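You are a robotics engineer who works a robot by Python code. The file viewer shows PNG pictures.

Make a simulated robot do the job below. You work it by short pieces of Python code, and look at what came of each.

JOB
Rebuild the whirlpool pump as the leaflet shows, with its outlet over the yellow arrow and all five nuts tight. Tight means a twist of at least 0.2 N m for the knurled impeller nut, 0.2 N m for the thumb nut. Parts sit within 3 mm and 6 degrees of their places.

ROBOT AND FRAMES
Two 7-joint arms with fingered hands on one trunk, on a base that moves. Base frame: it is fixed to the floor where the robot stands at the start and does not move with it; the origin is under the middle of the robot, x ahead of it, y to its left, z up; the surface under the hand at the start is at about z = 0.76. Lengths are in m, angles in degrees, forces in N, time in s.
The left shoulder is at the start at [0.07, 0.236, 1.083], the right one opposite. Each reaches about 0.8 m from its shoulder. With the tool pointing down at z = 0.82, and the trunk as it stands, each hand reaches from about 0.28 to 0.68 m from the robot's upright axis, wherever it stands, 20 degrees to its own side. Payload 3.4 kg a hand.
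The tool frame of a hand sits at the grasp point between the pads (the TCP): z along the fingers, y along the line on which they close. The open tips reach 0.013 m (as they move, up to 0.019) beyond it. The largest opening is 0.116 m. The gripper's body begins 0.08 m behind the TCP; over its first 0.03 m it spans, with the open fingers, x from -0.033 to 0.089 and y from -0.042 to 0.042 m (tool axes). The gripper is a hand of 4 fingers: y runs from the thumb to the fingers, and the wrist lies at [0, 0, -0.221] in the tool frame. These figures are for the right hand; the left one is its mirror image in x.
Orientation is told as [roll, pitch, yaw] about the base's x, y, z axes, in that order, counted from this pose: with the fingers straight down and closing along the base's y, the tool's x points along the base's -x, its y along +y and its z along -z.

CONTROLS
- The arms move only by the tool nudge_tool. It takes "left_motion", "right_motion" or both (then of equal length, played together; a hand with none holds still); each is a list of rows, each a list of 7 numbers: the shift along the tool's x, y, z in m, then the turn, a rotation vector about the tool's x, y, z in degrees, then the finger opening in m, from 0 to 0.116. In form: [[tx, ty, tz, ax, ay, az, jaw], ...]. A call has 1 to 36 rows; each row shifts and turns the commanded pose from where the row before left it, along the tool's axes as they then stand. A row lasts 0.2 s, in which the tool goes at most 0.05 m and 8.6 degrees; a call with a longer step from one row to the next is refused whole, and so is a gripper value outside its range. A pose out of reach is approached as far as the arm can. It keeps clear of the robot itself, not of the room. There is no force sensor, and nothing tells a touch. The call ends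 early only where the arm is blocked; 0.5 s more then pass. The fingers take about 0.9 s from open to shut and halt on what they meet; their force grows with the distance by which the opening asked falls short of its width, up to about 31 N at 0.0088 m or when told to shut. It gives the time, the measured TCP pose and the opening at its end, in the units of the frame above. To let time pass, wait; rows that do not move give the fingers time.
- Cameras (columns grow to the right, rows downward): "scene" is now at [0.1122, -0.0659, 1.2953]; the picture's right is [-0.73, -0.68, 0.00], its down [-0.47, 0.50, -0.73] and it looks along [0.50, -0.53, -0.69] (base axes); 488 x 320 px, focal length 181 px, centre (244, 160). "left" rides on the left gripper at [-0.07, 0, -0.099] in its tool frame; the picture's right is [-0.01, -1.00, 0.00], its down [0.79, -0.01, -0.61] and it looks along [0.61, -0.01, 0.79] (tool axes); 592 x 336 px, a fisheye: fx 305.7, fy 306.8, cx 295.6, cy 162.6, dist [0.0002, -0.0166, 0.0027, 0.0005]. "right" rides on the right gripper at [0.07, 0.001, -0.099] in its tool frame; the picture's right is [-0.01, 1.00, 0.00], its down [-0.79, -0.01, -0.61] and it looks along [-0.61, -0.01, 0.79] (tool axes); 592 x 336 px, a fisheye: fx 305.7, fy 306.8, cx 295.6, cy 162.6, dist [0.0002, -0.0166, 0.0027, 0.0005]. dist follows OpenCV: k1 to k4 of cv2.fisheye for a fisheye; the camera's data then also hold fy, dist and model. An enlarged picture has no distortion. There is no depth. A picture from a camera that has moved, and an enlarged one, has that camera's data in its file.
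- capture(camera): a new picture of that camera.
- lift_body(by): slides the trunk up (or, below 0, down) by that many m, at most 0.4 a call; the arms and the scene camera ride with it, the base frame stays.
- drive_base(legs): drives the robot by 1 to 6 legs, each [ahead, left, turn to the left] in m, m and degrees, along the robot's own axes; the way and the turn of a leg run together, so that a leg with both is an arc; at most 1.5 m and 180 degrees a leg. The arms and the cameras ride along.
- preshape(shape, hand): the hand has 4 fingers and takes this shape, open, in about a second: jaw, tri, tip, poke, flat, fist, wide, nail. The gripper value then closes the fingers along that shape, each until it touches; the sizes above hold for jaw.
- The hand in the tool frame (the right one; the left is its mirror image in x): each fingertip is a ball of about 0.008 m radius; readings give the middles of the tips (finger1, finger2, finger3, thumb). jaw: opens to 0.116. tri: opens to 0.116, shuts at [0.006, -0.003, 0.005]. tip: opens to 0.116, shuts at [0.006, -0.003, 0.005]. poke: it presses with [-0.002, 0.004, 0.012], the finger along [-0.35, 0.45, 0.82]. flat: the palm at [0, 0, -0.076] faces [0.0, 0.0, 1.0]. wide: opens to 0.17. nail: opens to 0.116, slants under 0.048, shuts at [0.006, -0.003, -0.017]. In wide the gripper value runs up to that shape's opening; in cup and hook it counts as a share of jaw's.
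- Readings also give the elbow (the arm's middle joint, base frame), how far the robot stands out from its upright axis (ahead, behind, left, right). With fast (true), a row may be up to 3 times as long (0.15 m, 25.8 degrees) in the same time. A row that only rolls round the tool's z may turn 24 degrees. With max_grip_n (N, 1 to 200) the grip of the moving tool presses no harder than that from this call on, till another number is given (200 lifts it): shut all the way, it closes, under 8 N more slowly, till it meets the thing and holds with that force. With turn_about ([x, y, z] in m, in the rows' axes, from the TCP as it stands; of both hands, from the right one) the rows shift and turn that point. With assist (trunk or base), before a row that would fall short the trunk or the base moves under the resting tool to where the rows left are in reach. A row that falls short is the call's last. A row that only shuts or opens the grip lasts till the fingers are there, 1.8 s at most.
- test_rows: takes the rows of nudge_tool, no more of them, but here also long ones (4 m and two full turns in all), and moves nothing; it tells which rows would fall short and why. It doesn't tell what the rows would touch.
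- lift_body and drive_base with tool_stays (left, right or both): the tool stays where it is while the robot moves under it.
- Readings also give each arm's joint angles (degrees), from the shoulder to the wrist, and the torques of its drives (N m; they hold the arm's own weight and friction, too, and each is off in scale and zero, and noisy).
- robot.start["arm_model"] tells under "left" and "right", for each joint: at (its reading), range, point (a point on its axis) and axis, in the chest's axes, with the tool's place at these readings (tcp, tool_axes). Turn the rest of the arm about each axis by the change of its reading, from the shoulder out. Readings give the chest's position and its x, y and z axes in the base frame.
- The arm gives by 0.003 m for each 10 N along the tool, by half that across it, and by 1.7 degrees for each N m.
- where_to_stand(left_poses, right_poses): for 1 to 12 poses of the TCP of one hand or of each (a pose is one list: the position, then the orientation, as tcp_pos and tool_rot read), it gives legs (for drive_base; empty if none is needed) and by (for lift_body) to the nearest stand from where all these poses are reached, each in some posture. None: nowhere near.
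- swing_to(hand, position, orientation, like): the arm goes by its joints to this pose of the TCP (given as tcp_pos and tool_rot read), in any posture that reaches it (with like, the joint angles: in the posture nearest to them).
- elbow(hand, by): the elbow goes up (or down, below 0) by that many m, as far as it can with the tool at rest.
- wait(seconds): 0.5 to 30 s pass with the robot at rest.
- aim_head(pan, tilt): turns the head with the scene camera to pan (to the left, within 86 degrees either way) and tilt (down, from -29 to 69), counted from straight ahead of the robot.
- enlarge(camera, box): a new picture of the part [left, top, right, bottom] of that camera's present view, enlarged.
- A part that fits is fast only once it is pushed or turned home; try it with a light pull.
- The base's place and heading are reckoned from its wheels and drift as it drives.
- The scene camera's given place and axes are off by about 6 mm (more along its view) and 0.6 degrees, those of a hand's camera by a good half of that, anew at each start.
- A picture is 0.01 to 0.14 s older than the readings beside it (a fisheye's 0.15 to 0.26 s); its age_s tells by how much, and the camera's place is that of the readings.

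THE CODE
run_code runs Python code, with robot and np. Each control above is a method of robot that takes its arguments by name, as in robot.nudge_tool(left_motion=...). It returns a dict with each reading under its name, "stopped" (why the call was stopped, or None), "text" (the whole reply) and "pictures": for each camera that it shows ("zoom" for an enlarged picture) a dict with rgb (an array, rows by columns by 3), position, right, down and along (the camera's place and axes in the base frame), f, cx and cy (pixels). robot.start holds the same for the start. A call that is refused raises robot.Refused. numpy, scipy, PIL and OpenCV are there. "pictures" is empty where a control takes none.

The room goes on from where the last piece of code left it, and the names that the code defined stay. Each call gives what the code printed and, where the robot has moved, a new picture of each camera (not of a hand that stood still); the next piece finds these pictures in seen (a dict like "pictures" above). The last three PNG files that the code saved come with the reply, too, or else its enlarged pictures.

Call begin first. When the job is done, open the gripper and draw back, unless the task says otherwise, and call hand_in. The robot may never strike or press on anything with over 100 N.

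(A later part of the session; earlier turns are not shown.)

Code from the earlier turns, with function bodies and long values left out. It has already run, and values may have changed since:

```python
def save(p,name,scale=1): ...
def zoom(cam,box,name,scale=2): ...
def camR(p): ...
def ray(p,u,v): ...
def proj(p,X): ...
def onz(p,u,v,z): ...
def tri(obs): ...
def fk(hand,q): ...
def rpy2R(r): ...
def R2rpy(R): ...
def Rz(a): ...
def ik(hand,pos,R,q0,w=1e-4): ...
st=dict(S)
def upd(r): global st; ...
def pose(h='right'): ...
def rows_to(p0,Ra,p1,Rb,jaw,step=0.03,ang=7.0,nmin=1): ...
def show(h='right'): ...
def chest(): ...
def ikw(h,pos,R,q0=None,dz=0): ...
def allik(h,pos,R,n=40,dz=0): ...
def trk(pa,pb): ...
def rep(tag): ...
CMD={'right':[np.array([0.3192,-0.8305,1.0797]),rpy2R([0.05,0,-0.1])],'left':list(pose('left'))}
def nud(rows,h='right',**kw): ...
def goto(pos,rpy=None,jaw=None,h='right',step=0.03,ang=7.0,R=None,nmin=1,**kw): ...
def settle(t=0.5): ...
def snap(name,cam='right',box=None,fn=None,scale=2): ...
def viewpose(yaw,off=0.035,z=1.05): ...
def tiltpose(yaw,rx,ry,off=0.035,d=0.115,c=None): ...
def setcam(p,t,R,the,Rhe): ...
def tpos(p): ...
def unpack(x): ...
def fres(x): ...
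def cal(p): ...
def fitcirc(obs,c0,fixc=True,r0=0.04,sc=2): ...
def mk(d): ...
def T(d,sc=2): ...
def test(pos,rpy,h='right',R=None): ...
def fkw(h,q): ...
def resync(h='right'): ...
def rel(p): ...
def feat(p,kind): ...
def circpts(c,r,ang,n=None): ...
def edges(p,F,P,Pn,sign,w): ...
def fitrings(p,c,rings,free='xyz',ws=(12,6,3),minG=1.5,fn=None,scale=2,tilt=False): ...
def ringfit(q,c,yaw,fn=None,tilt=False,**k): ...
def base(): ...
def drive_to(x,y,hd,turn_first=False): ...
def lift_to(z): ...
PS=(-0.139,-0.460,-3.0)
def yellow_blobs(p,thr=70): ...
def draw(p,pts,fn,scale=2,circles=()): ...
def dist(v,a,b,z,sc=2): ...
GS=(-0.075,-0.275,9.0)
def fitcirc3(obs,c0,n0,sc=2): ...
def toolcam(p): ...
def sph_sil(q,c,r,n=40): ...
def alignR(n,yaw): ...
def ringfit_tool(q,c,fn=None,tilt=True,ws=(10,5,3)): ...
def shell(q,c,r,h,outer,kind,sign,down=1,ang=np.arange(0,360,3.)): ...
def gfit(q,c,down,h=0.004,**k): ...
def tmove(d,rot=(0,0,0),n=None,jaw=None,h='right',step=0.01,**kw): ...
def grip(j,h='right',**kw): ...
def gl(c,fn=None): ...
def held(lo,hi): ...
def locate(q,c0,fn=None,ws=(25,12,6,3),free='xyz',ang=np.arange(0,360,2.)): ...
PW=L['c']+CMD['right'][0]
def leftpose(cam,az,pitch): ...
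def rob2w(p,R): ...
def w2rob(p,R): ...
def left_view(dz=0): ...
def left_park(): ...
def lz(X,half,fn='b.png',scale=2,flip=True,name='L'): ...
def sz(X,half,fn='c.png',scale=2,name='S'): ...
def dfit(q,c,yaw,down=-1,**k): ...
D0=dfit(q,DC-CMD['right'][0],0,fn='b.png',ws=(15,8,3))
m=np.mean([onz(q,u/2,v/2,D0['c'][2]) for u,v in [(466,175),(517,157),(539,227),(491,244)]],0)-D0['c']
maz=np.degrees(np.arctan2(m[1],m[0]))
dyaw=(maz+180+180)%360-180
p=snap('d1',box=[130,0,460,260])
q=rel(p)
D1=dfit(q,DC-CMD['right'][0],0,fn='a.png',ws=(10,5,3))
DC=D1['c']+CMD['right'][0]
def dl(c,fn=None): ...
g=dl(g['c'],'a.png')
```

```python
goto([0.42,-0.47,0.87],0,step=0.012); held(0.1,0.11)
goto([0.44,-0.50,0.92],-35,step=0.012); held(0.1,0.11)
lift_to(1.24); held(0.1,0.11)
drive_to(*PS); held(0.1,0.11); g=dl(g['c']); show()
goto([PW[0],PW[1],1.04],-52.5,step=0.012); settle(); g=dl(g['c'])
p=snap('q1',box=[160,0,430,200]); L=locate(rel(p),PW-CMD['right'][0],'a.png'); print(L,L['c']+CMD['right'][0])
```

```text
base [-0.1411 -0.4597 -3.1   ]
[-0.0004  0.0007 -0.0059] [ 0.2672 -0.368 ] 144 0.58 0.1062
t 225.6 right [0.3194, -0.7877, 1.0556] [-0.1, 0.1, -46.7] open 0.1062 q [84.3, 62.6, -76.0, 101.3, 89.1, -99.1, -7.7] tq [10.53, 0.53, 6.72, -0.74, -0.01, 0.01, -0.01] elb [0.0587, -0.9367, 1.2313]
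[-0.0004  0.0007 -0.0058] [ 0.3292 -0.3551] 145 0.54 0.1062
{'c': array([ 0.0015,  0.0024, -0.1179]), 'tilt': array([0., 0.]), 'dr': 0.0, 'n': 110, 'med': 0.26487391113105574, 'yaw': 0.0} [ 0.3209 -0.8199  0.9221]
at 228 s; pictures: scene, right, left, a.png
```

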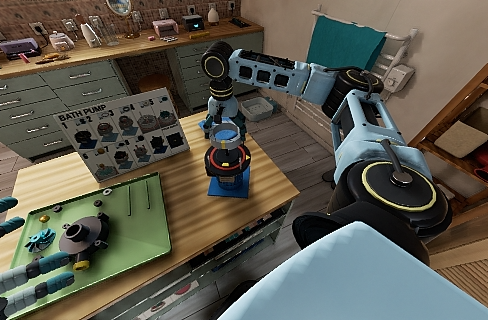

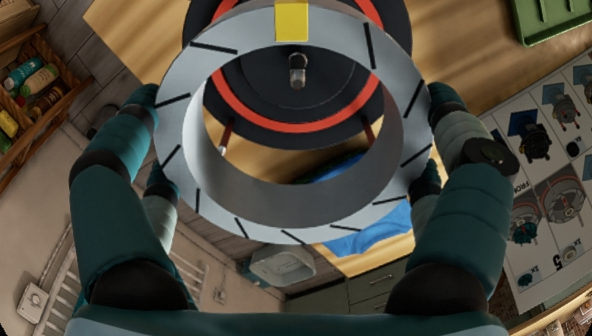

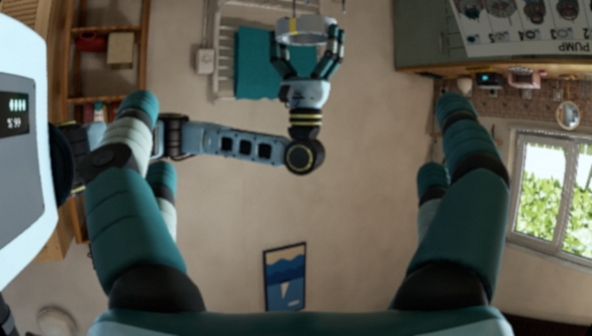

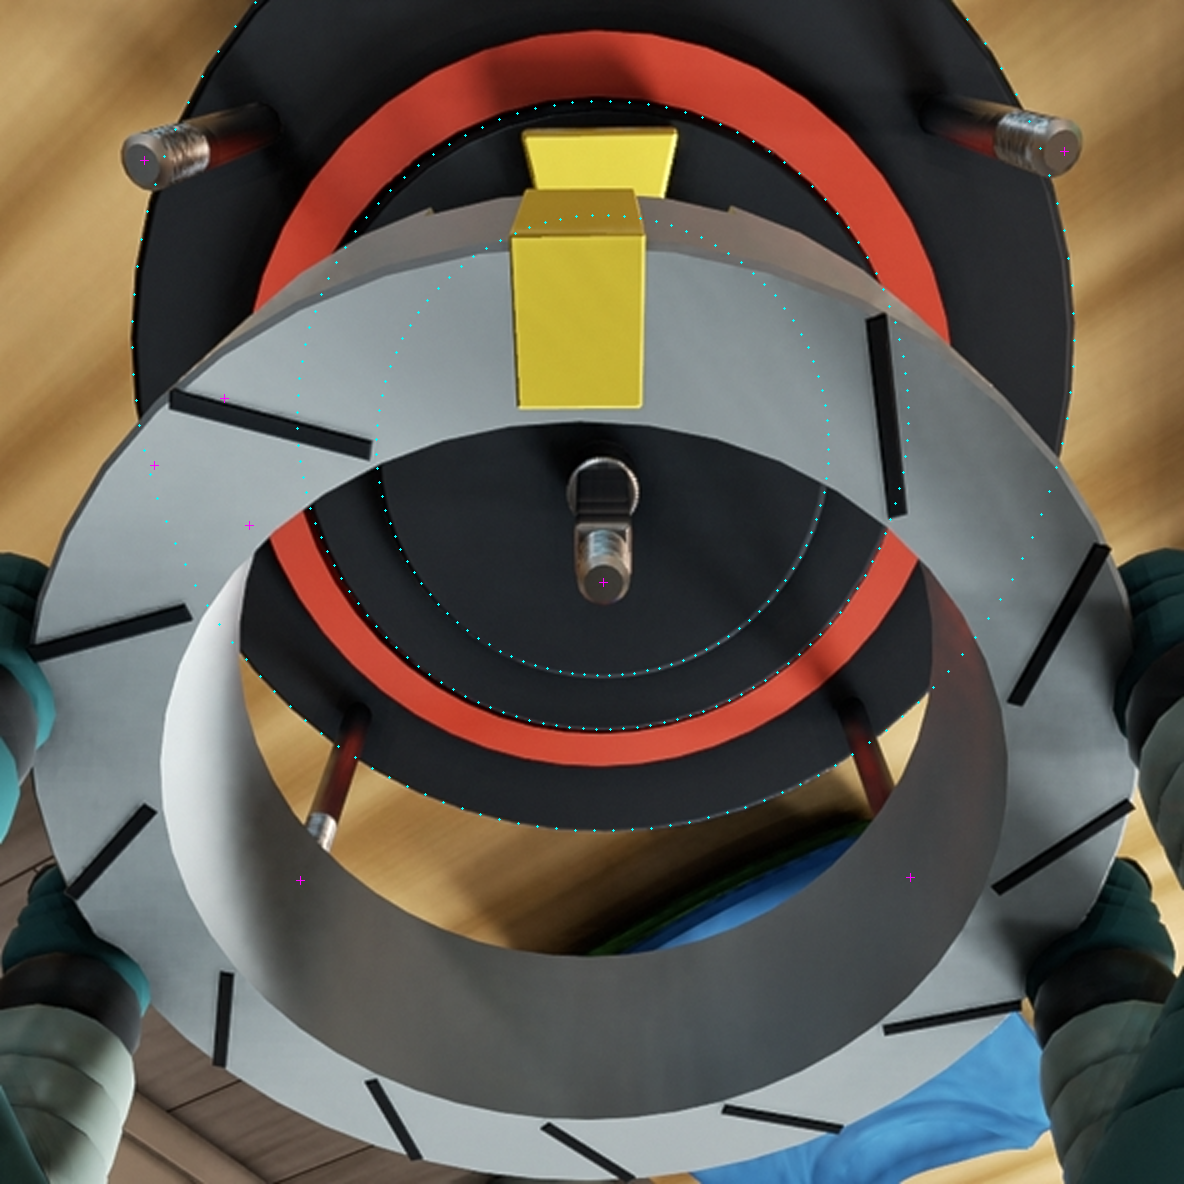

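```python
PW=L['c']+CMD['right'][0]
qt=toolcam(p); m=np.mean([onz(qt,u/2,v/2,g['c'][2]) for u,v in [(512,237),(646,236),(642,407),(519,408)]],0)-g['c']; ma=np.degrees(np.arctan2(m[1],m[0])); print('mark in tool',ma)
q=rel(p); print('stud yaw',[round(np.degrees(np.arctan2(*(onz(q,u/2,v/2,L['c'][2]+0.0614)-L['c'])[1::-1])),2) for u,v in [(144,160),(1063,151)]])
left_view()
yw=-52.5+ma
Rp=rpy2R([0,0,yw]); tg=PW-Rp@np.array([g['c'][0],g['c'][1],0]); tg[2]=0.972
goto([tg[0],tg[1],1.02],R=Rp,step=0.012); goto(tg,R=Rp,step=0.012); settle(); g=dl(g['c'])
p=snap('q1',box=[130,0,460,220]); L=locate(rel(p),PW-CMD['right'][0],'a.png',ws=(8,4,3)); print(L,L['c']+CMD['right'][0],'part-pump',pose()[1]@g['c']-L['c'])
lz(PW+[0,0,0.03],0.09,'b.png')
```

```text
mark in tool 0.09453916261949896
stud yaw [np.float64(172.52), np.float64(82.45)]
[-0.0004  0.0005 -0.0059] [ 0.3143 -0.1163] 148 0.58 0.1053
{'c': array([ 0.0006, -0.0006, -0.0504]), 'tilt': array([0., 0.]), 'dr': 0.0, 'n': 64, 'med': 0.28108638698191313, 'yaw': 0.0} [ 0.3208 -0.8206  0.9216] part-pump [-0.      0.0006  0.0563]
at 234 s; pictures: scene, right, left, a.png, b.png
```

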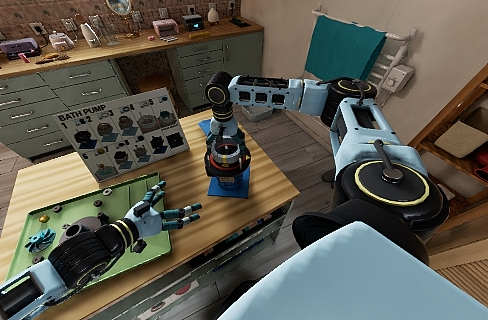

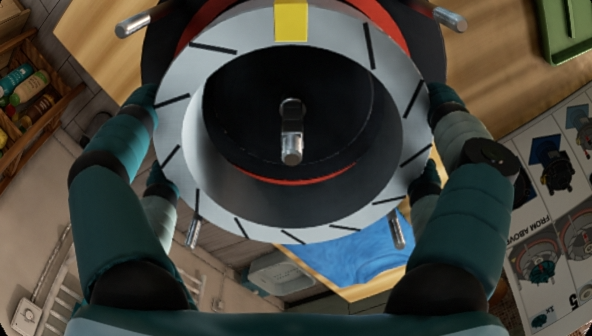

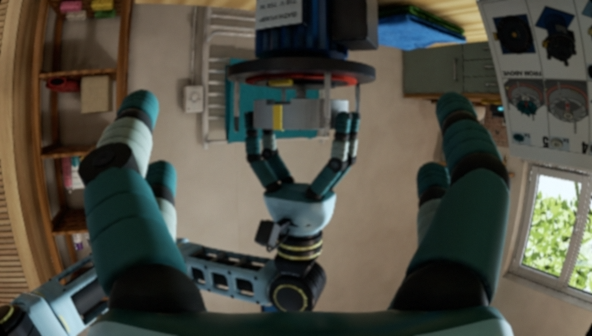

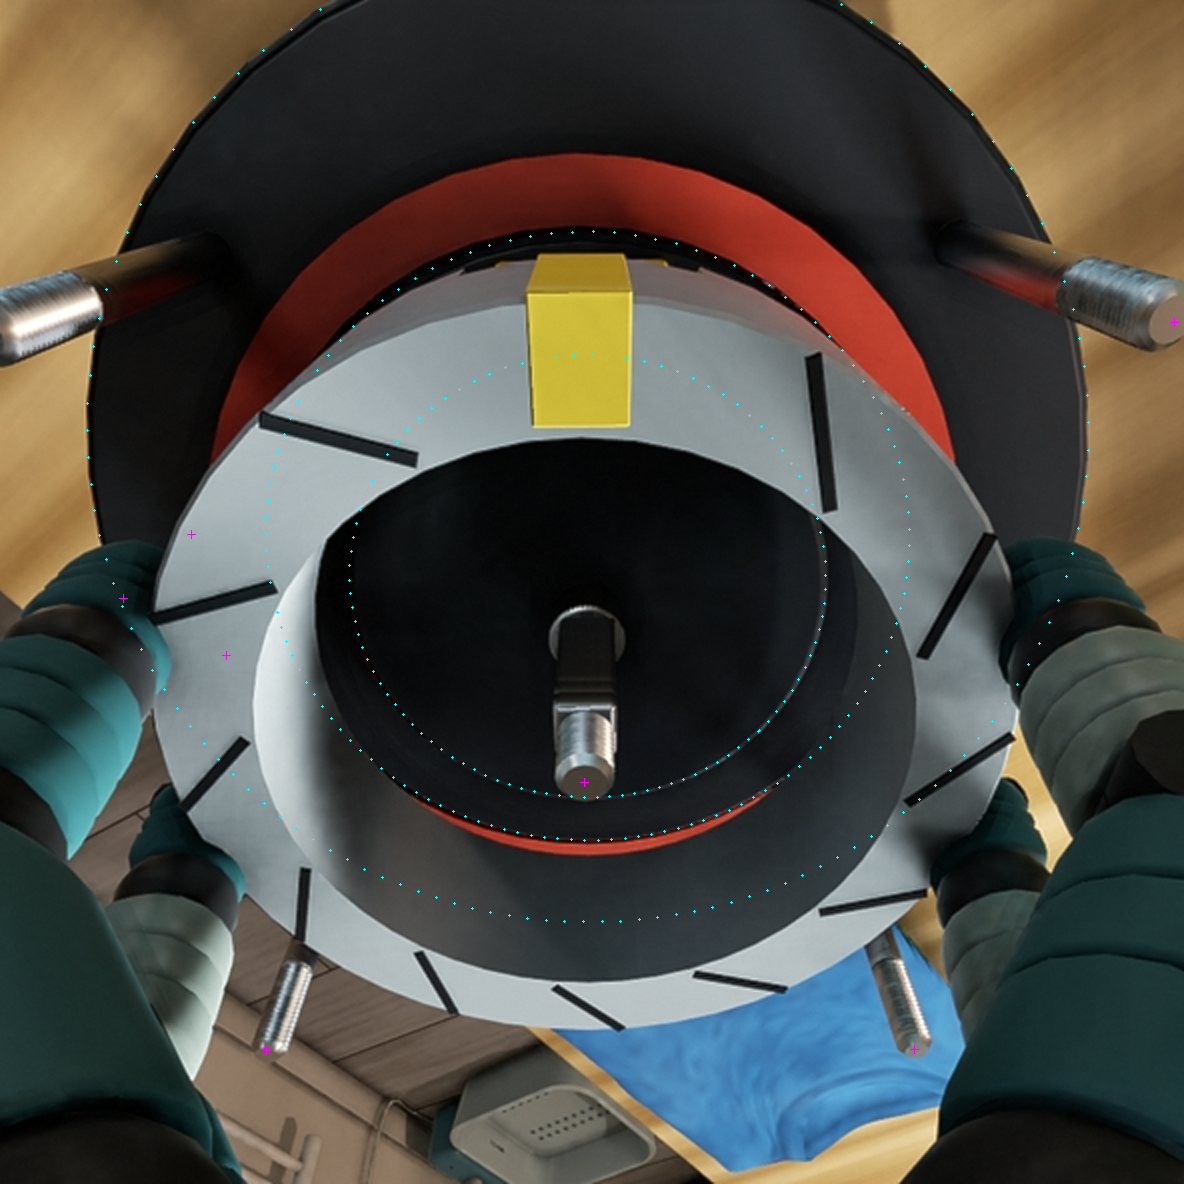

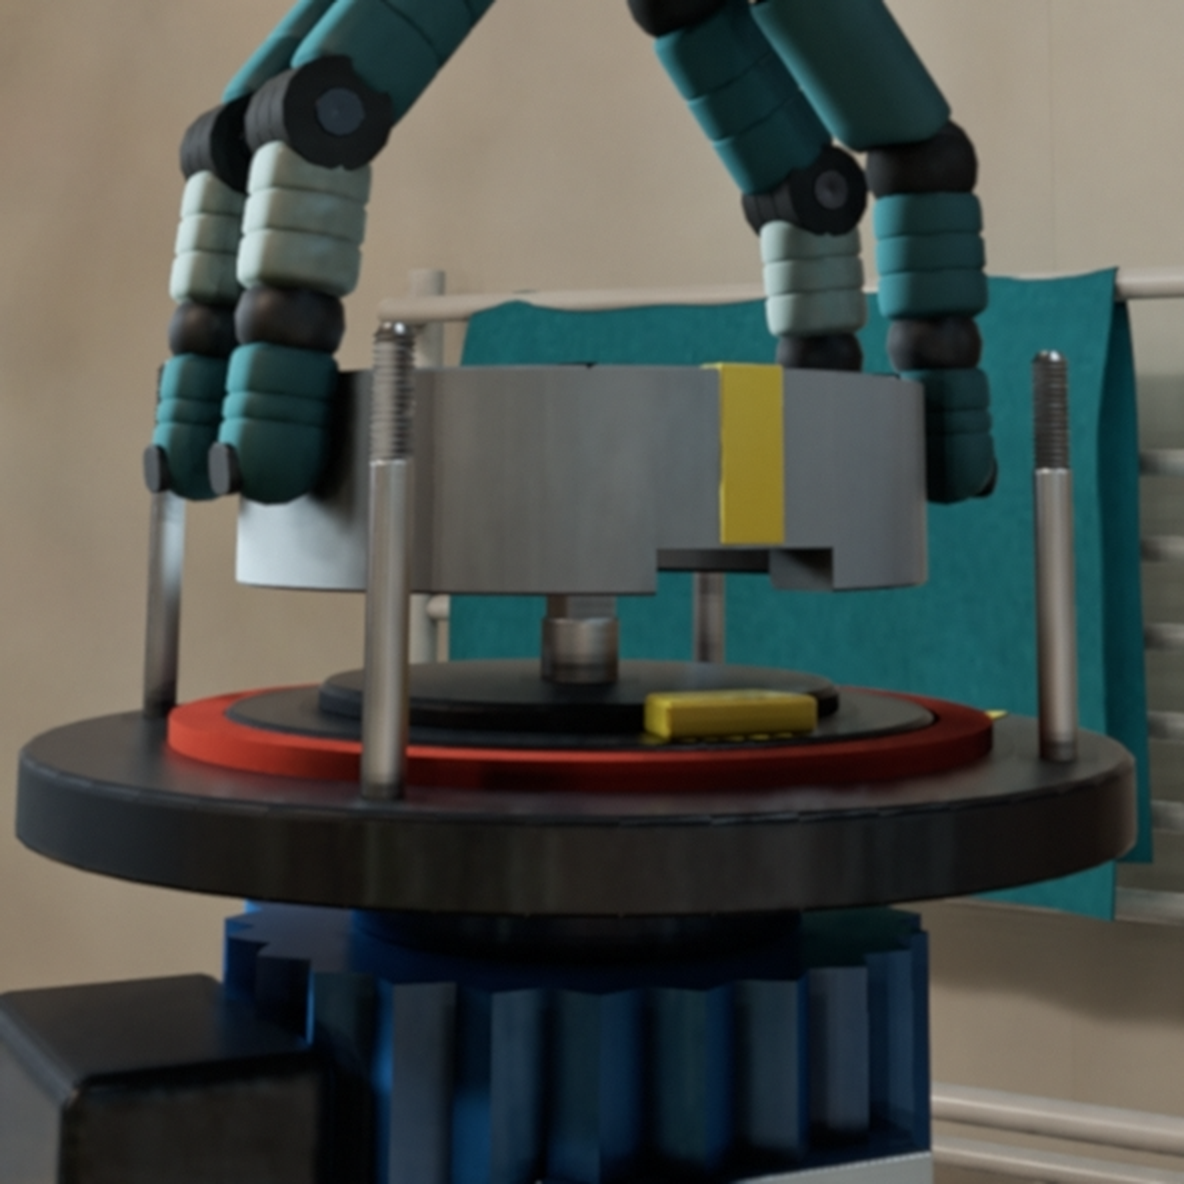

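```python
goto(CMD['right'][0]+[0,-0.0005,-0.012],step=0.004); settle()
goto(CMD['right'][0]+[0,0,-0.008],step=0.002); settle(); g=dl(g['c']); show()
p=snap('q1',box=[100,0,490,220]); L=locate(rel(p),PW-CMD['right'][0],'a.png',ws=(8,4,3)); print(L,L['c']+CMD['right'][0],'part-pump',pose()[1]@g['c']-L['c'])
lz(PW+[0,0,0.03],0.09,'b.png')
```

```text
[-0.0004  0.0004 -0.006 ] [ 0.2463 -0.4115] 147 0.55 0.1058
t 237.6 right [0.3209, -0.8201, 0.9537] [0.1, -0.1, -52.5] open 0.1058 q [72.7, 65.4, -79.5, 98.5, 81.9, -85.7, -7.4] tq [9.95, 2.04, 6.5, -0.43, 0.01, 0.0, -0.04] elb [0.0387, -0.9435, 1.2029]
{'c': array([ 0.0008,  0.    , -0.031 ]), 'tilt': array([0., 0.]), 'dr': 0.0, 'n': 108, 'med': 0.2522850417792046, 'yaw': 0.0} [ 0.3209 -0.8205  0.921 ] part-pump [-0.0003 -0.0001  0.037 ]
at 238 s; pictures: scene, right, a.png, b.png
```

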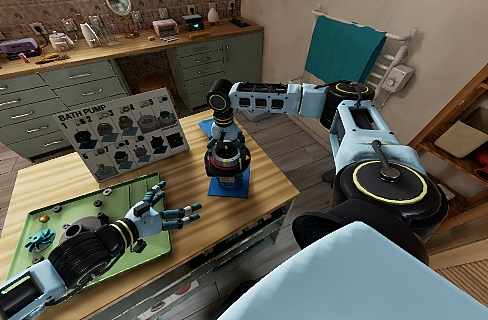

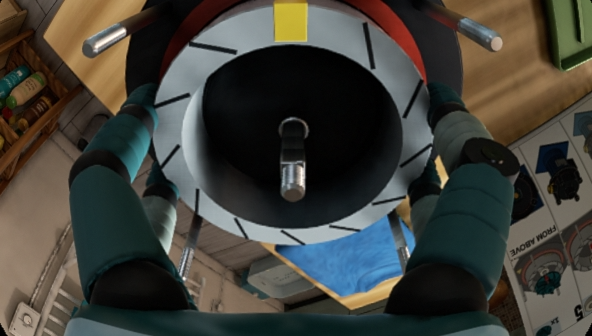

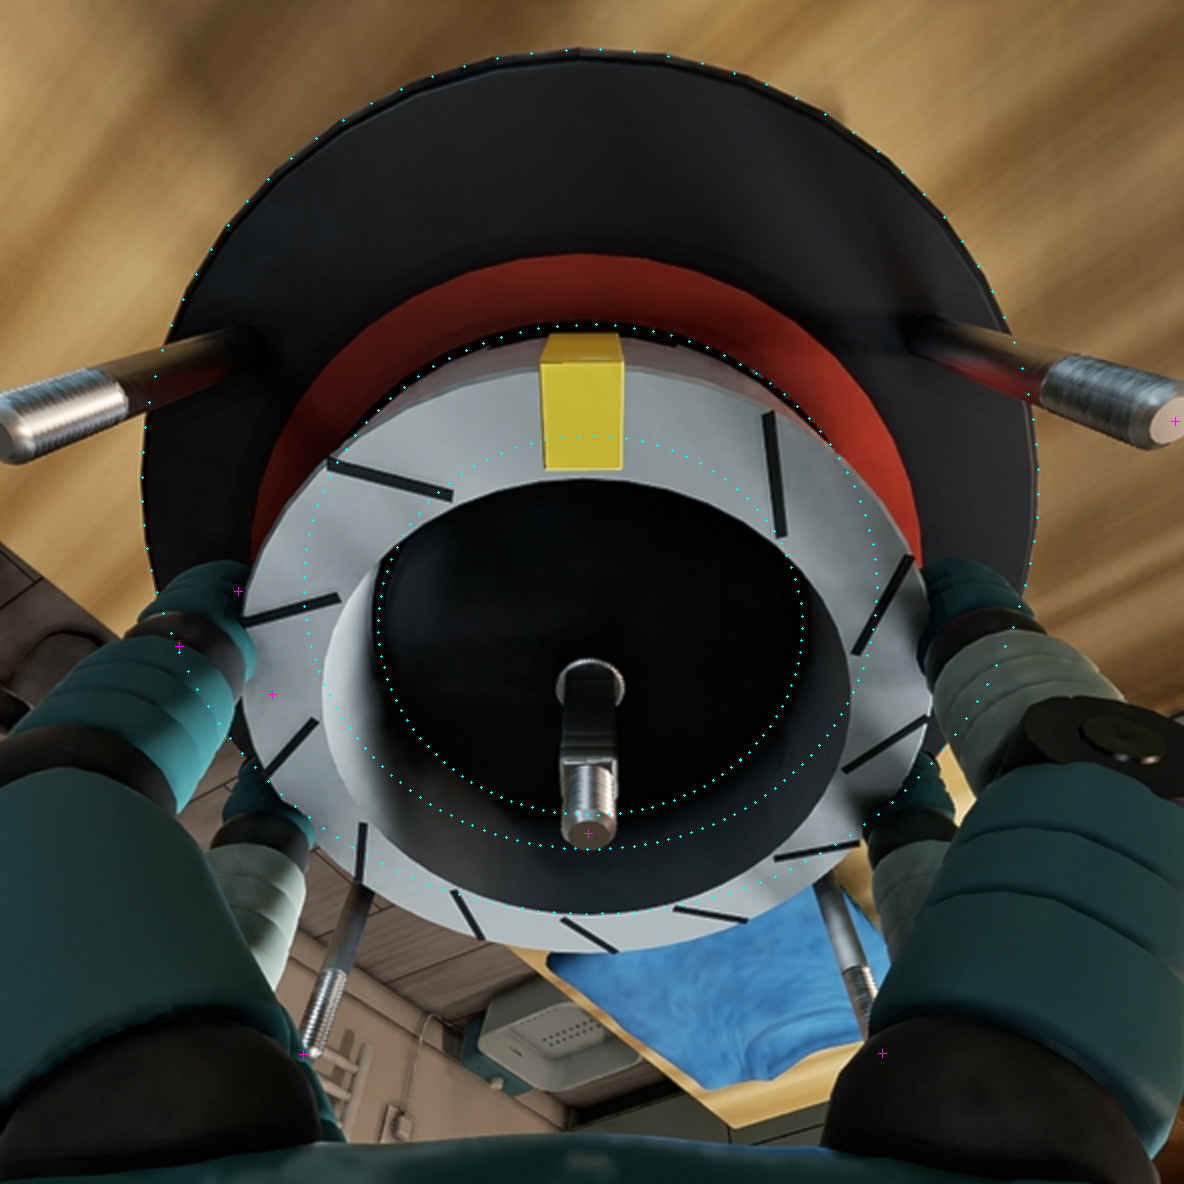

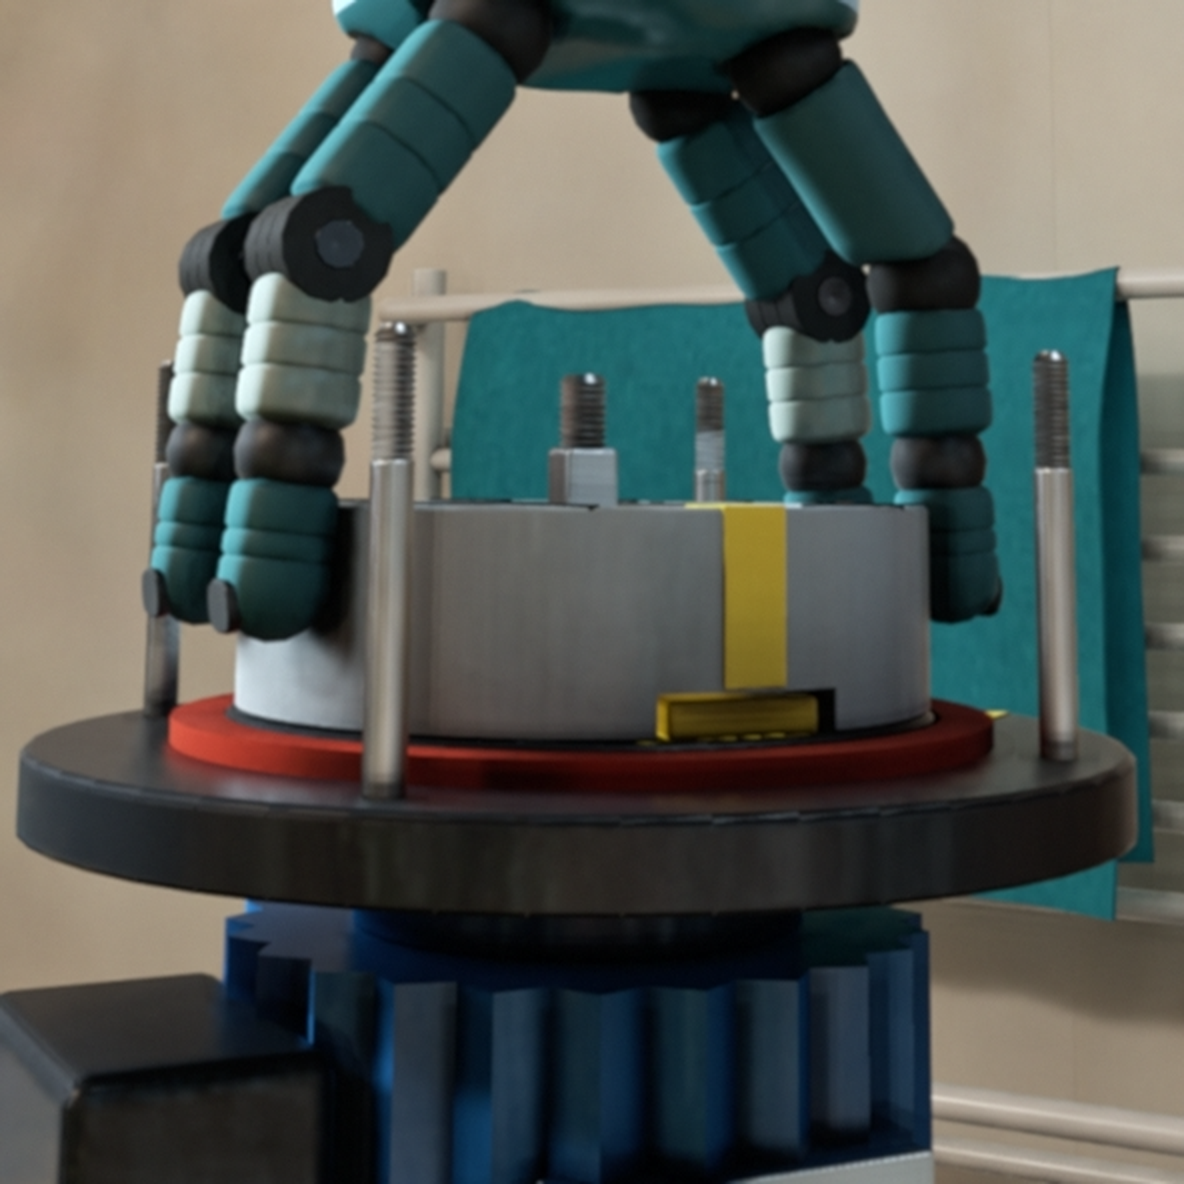

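```python
goto(CMD['right'][0]+[0,0,-0.0015],step=0.002); settle(); grip(0.116)
goto(CMD['right'][0]+[0,0,0.09],step=0.015); settle()
p=snap('q2',box=[160,0,430,200]); q=rel(p); L=locate(q,PW-CMD['right'][0]); print(L); PW=L['c']+CMD['right'][0]
c=L['c']+[0,0,0.037]; D=fitrings(q,c,[(0.056,0,np.arange(0,360,3.),'gray',-1),(0.0427,0,np.arange(0,360,3.),'gray',1)],minG=4,ws=(8,4,2.5),tilt=True,fn='a.png'); print(D,D['c']-L['c'])
lz(PW+[0,0,0.03],0.09,'b.png',1.3)
goto([0.36,-0.76,1.06],-35); left_park()
upd(robot.aim_head(pan=55,tilt=35)); settle(); sc2=snap('room','scene',None,'c.png',2)
```

```text
opening 0.1141 [[0.0192, 0.0642, 0.0061], [-0.0188, 0.0635, 0.005], [-0.0178, -0.064, 0.006], [0.0195, -0.0638, 0.005]]
{'c': array([ 0.0014,  0.0011, -0.1183]), 'tilt': array([0., 0.]), 'dr': 0.0, 'n': 135, 'med': 0.21774976581247585, 'dr_arrow': np.float64(0.00011), 'yaw': np.float64(0.22)}
{'c': array([ 0.0012,  0.0007, -0.0819]), 'tilt': array([-1.1401, -0.3004]), 'dr': 0.0, 'n': 215, 'med': 0.5259252915017685} [-0.0002 -0.0003  0.0364]
at 249 s; pictures: scene, right, left, a.png, b.png, c.png
```

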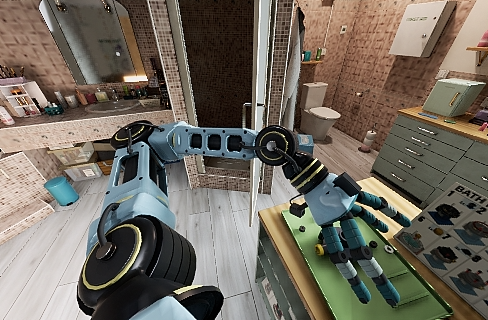

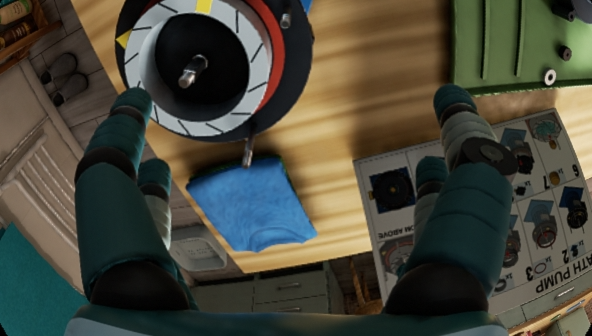

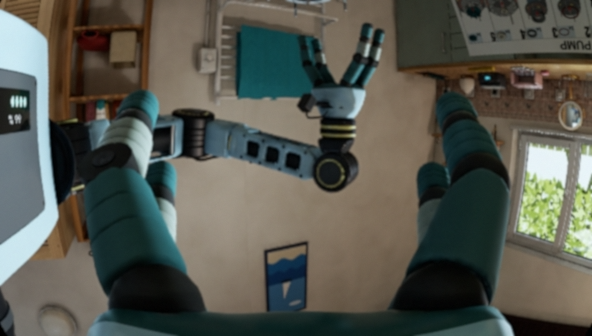

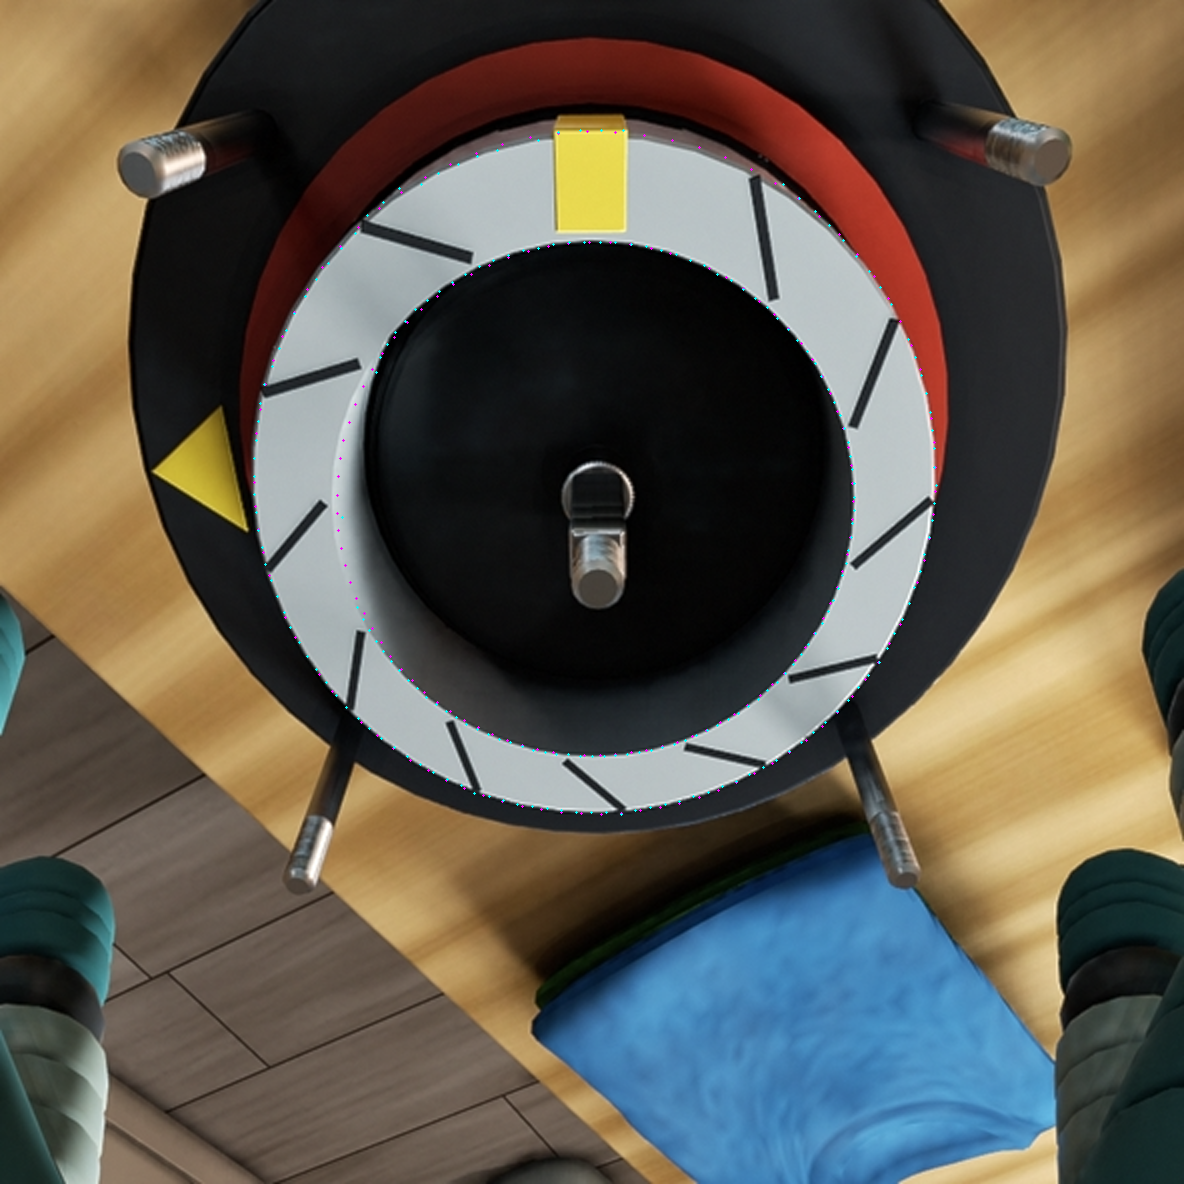

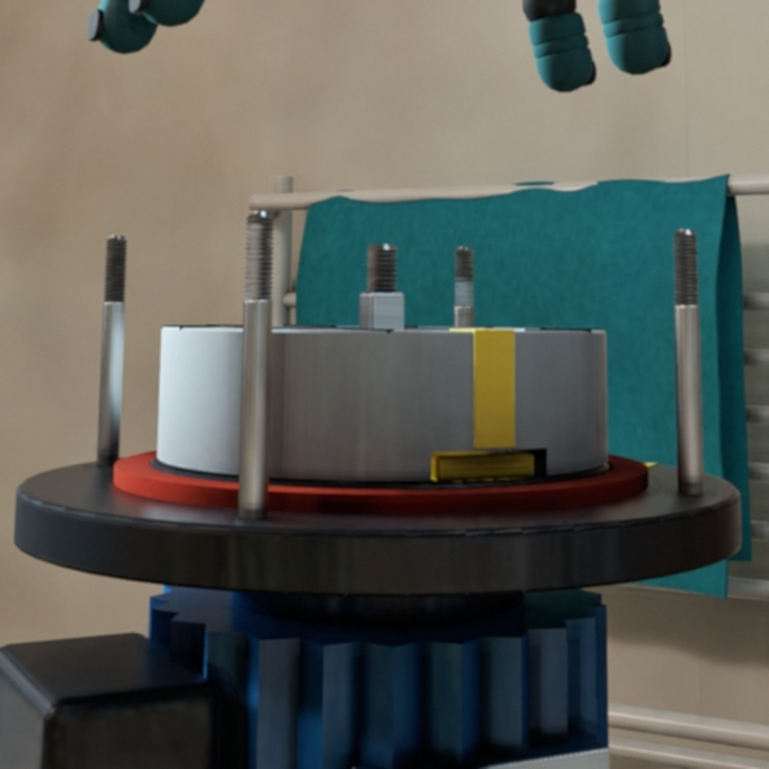

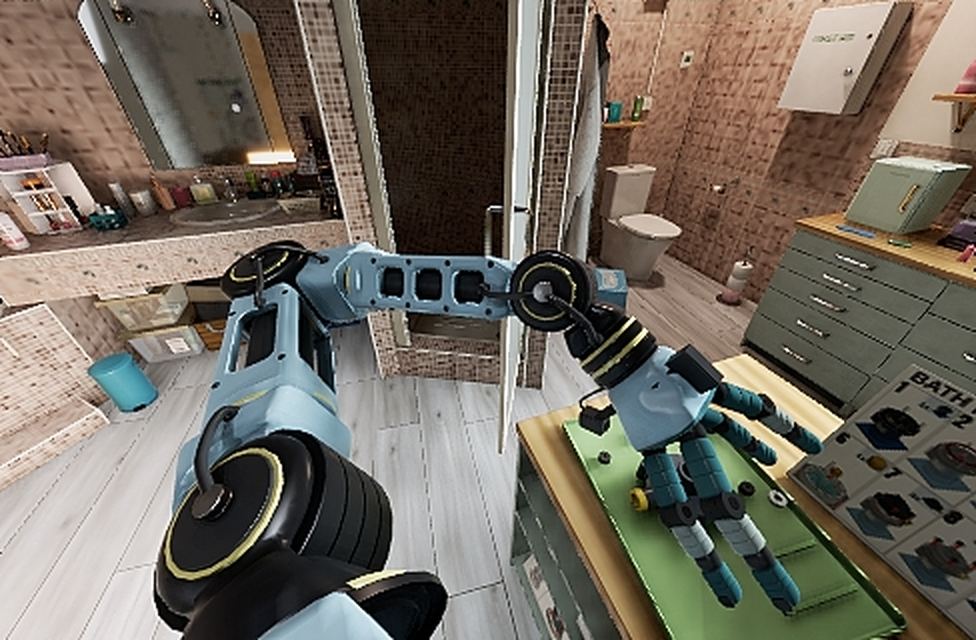

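```python
for z in (0,0.1,0.2): print(onz(sc2,501/2,453/2,z))
print('handle',onz(sc2,490/2,208/2,1.1),onz(sc2,490/2,208/2,1.0))
upd(robot.aim_head(pan=-45,tilt=50))
SS=(-0.042,-0.178,27.0)
drive_to(-0.042,-0.178,27.0); show(); show('left')
lift_to(1.09)
SP=np.array([0.6547,-0.4291,0.774])
test(SP+[-0.02,0,0.09],-24)
```

```text
[0.6406 0.3803 0.    ]
[0.5947 0.3276 0.1   ]
[0.5489 0.275  0.2   ]
handle [0.671 0.504 1.1  ] [0.8628 0.7487 1.    ]
base [-0.0459 -0.1802 27.6   ]
t 255.6 right [0.5384, -0.1825, 1.0602] [0.2, -0.2, -4.7] open 0.1161 q [83.2, 52.2, -73.5, 91.8, 85.8, -100.9, -19.2] tq [11.47, 0.51, 6.14, -0.37, 0.02, 0.02, -0.01] elb [0.3875, -0.4425, 1.2258]
t 255.6 left [0.2343, 0.0573, 1.2037] [0.3, 61.9, 131.3] open 0.1159 q [109.8, 84.8, -94.1, 140.5, -49.5, 41.3, 59.2] tq [6.03, -2.44, 4.86, -0.96, 0.24, -0.67, 0.0] elb [-0.1716, 0.3253, 1.2554]
every row is in reach
right fingertips at the last pose, as now bent (base frame): [[0.645, -0.361, 0.858], [0.68, -0.377, 0.858], [0.626, -0.497, 0.858], [0.592, -0.482, 0.858]]
at 258 s; pictures: scene, right, left
```

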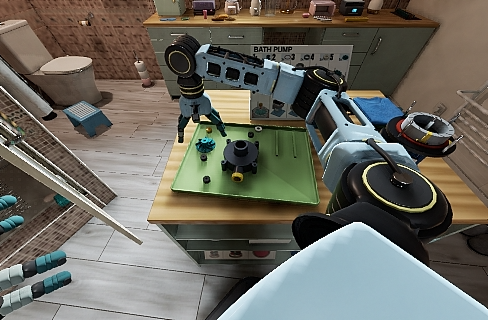

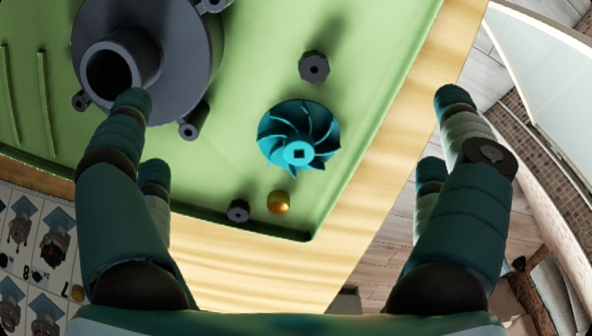

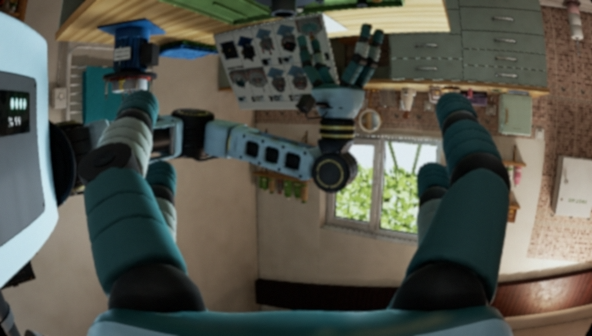

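```python
settle(); snap('i0',box=[210,40,390,240],fn='a.png')
goto([0.60,-0.27,0.89],50); settle(); snap('i1',box=[200,20,400,220],fn='b.png'); show()
goto([0.60,-0.36,0.90],0); goto(SP+[-0.012,0.005,0.07],-24); settle(); show(); snap('s0',box=[210,0,400,190],fn='c.png')
```

```text
t 261.5 right [0.6008, -0.2701, 0.8889] [0.0, 0.1, 50.1] open 0.1161 q [80.2, 58.6, -72.5, 79.9, 83.3, -98.0, -92.4] tq [11.55, 0.82, 6.16, -0.09, -0.06, 0.01, 0.01] elb [0.3776, -0.4745, 1.0716]
t 266.0 right [0.6432, -0.4234, 0.842] [-0.2, -0.2, -23.9] open 0.1161 q [72.3, 68.1, -69.7, 64.6, 82.3, -90.4, -43.3] tq [9.8, 3.34, 5.72, 0.03, 0.0, 0.02, -0.07] elb [0.3488, -0.5148, 1.0663]
at 266 s; pictures: scene, right, a.png, b.png, c.png
```

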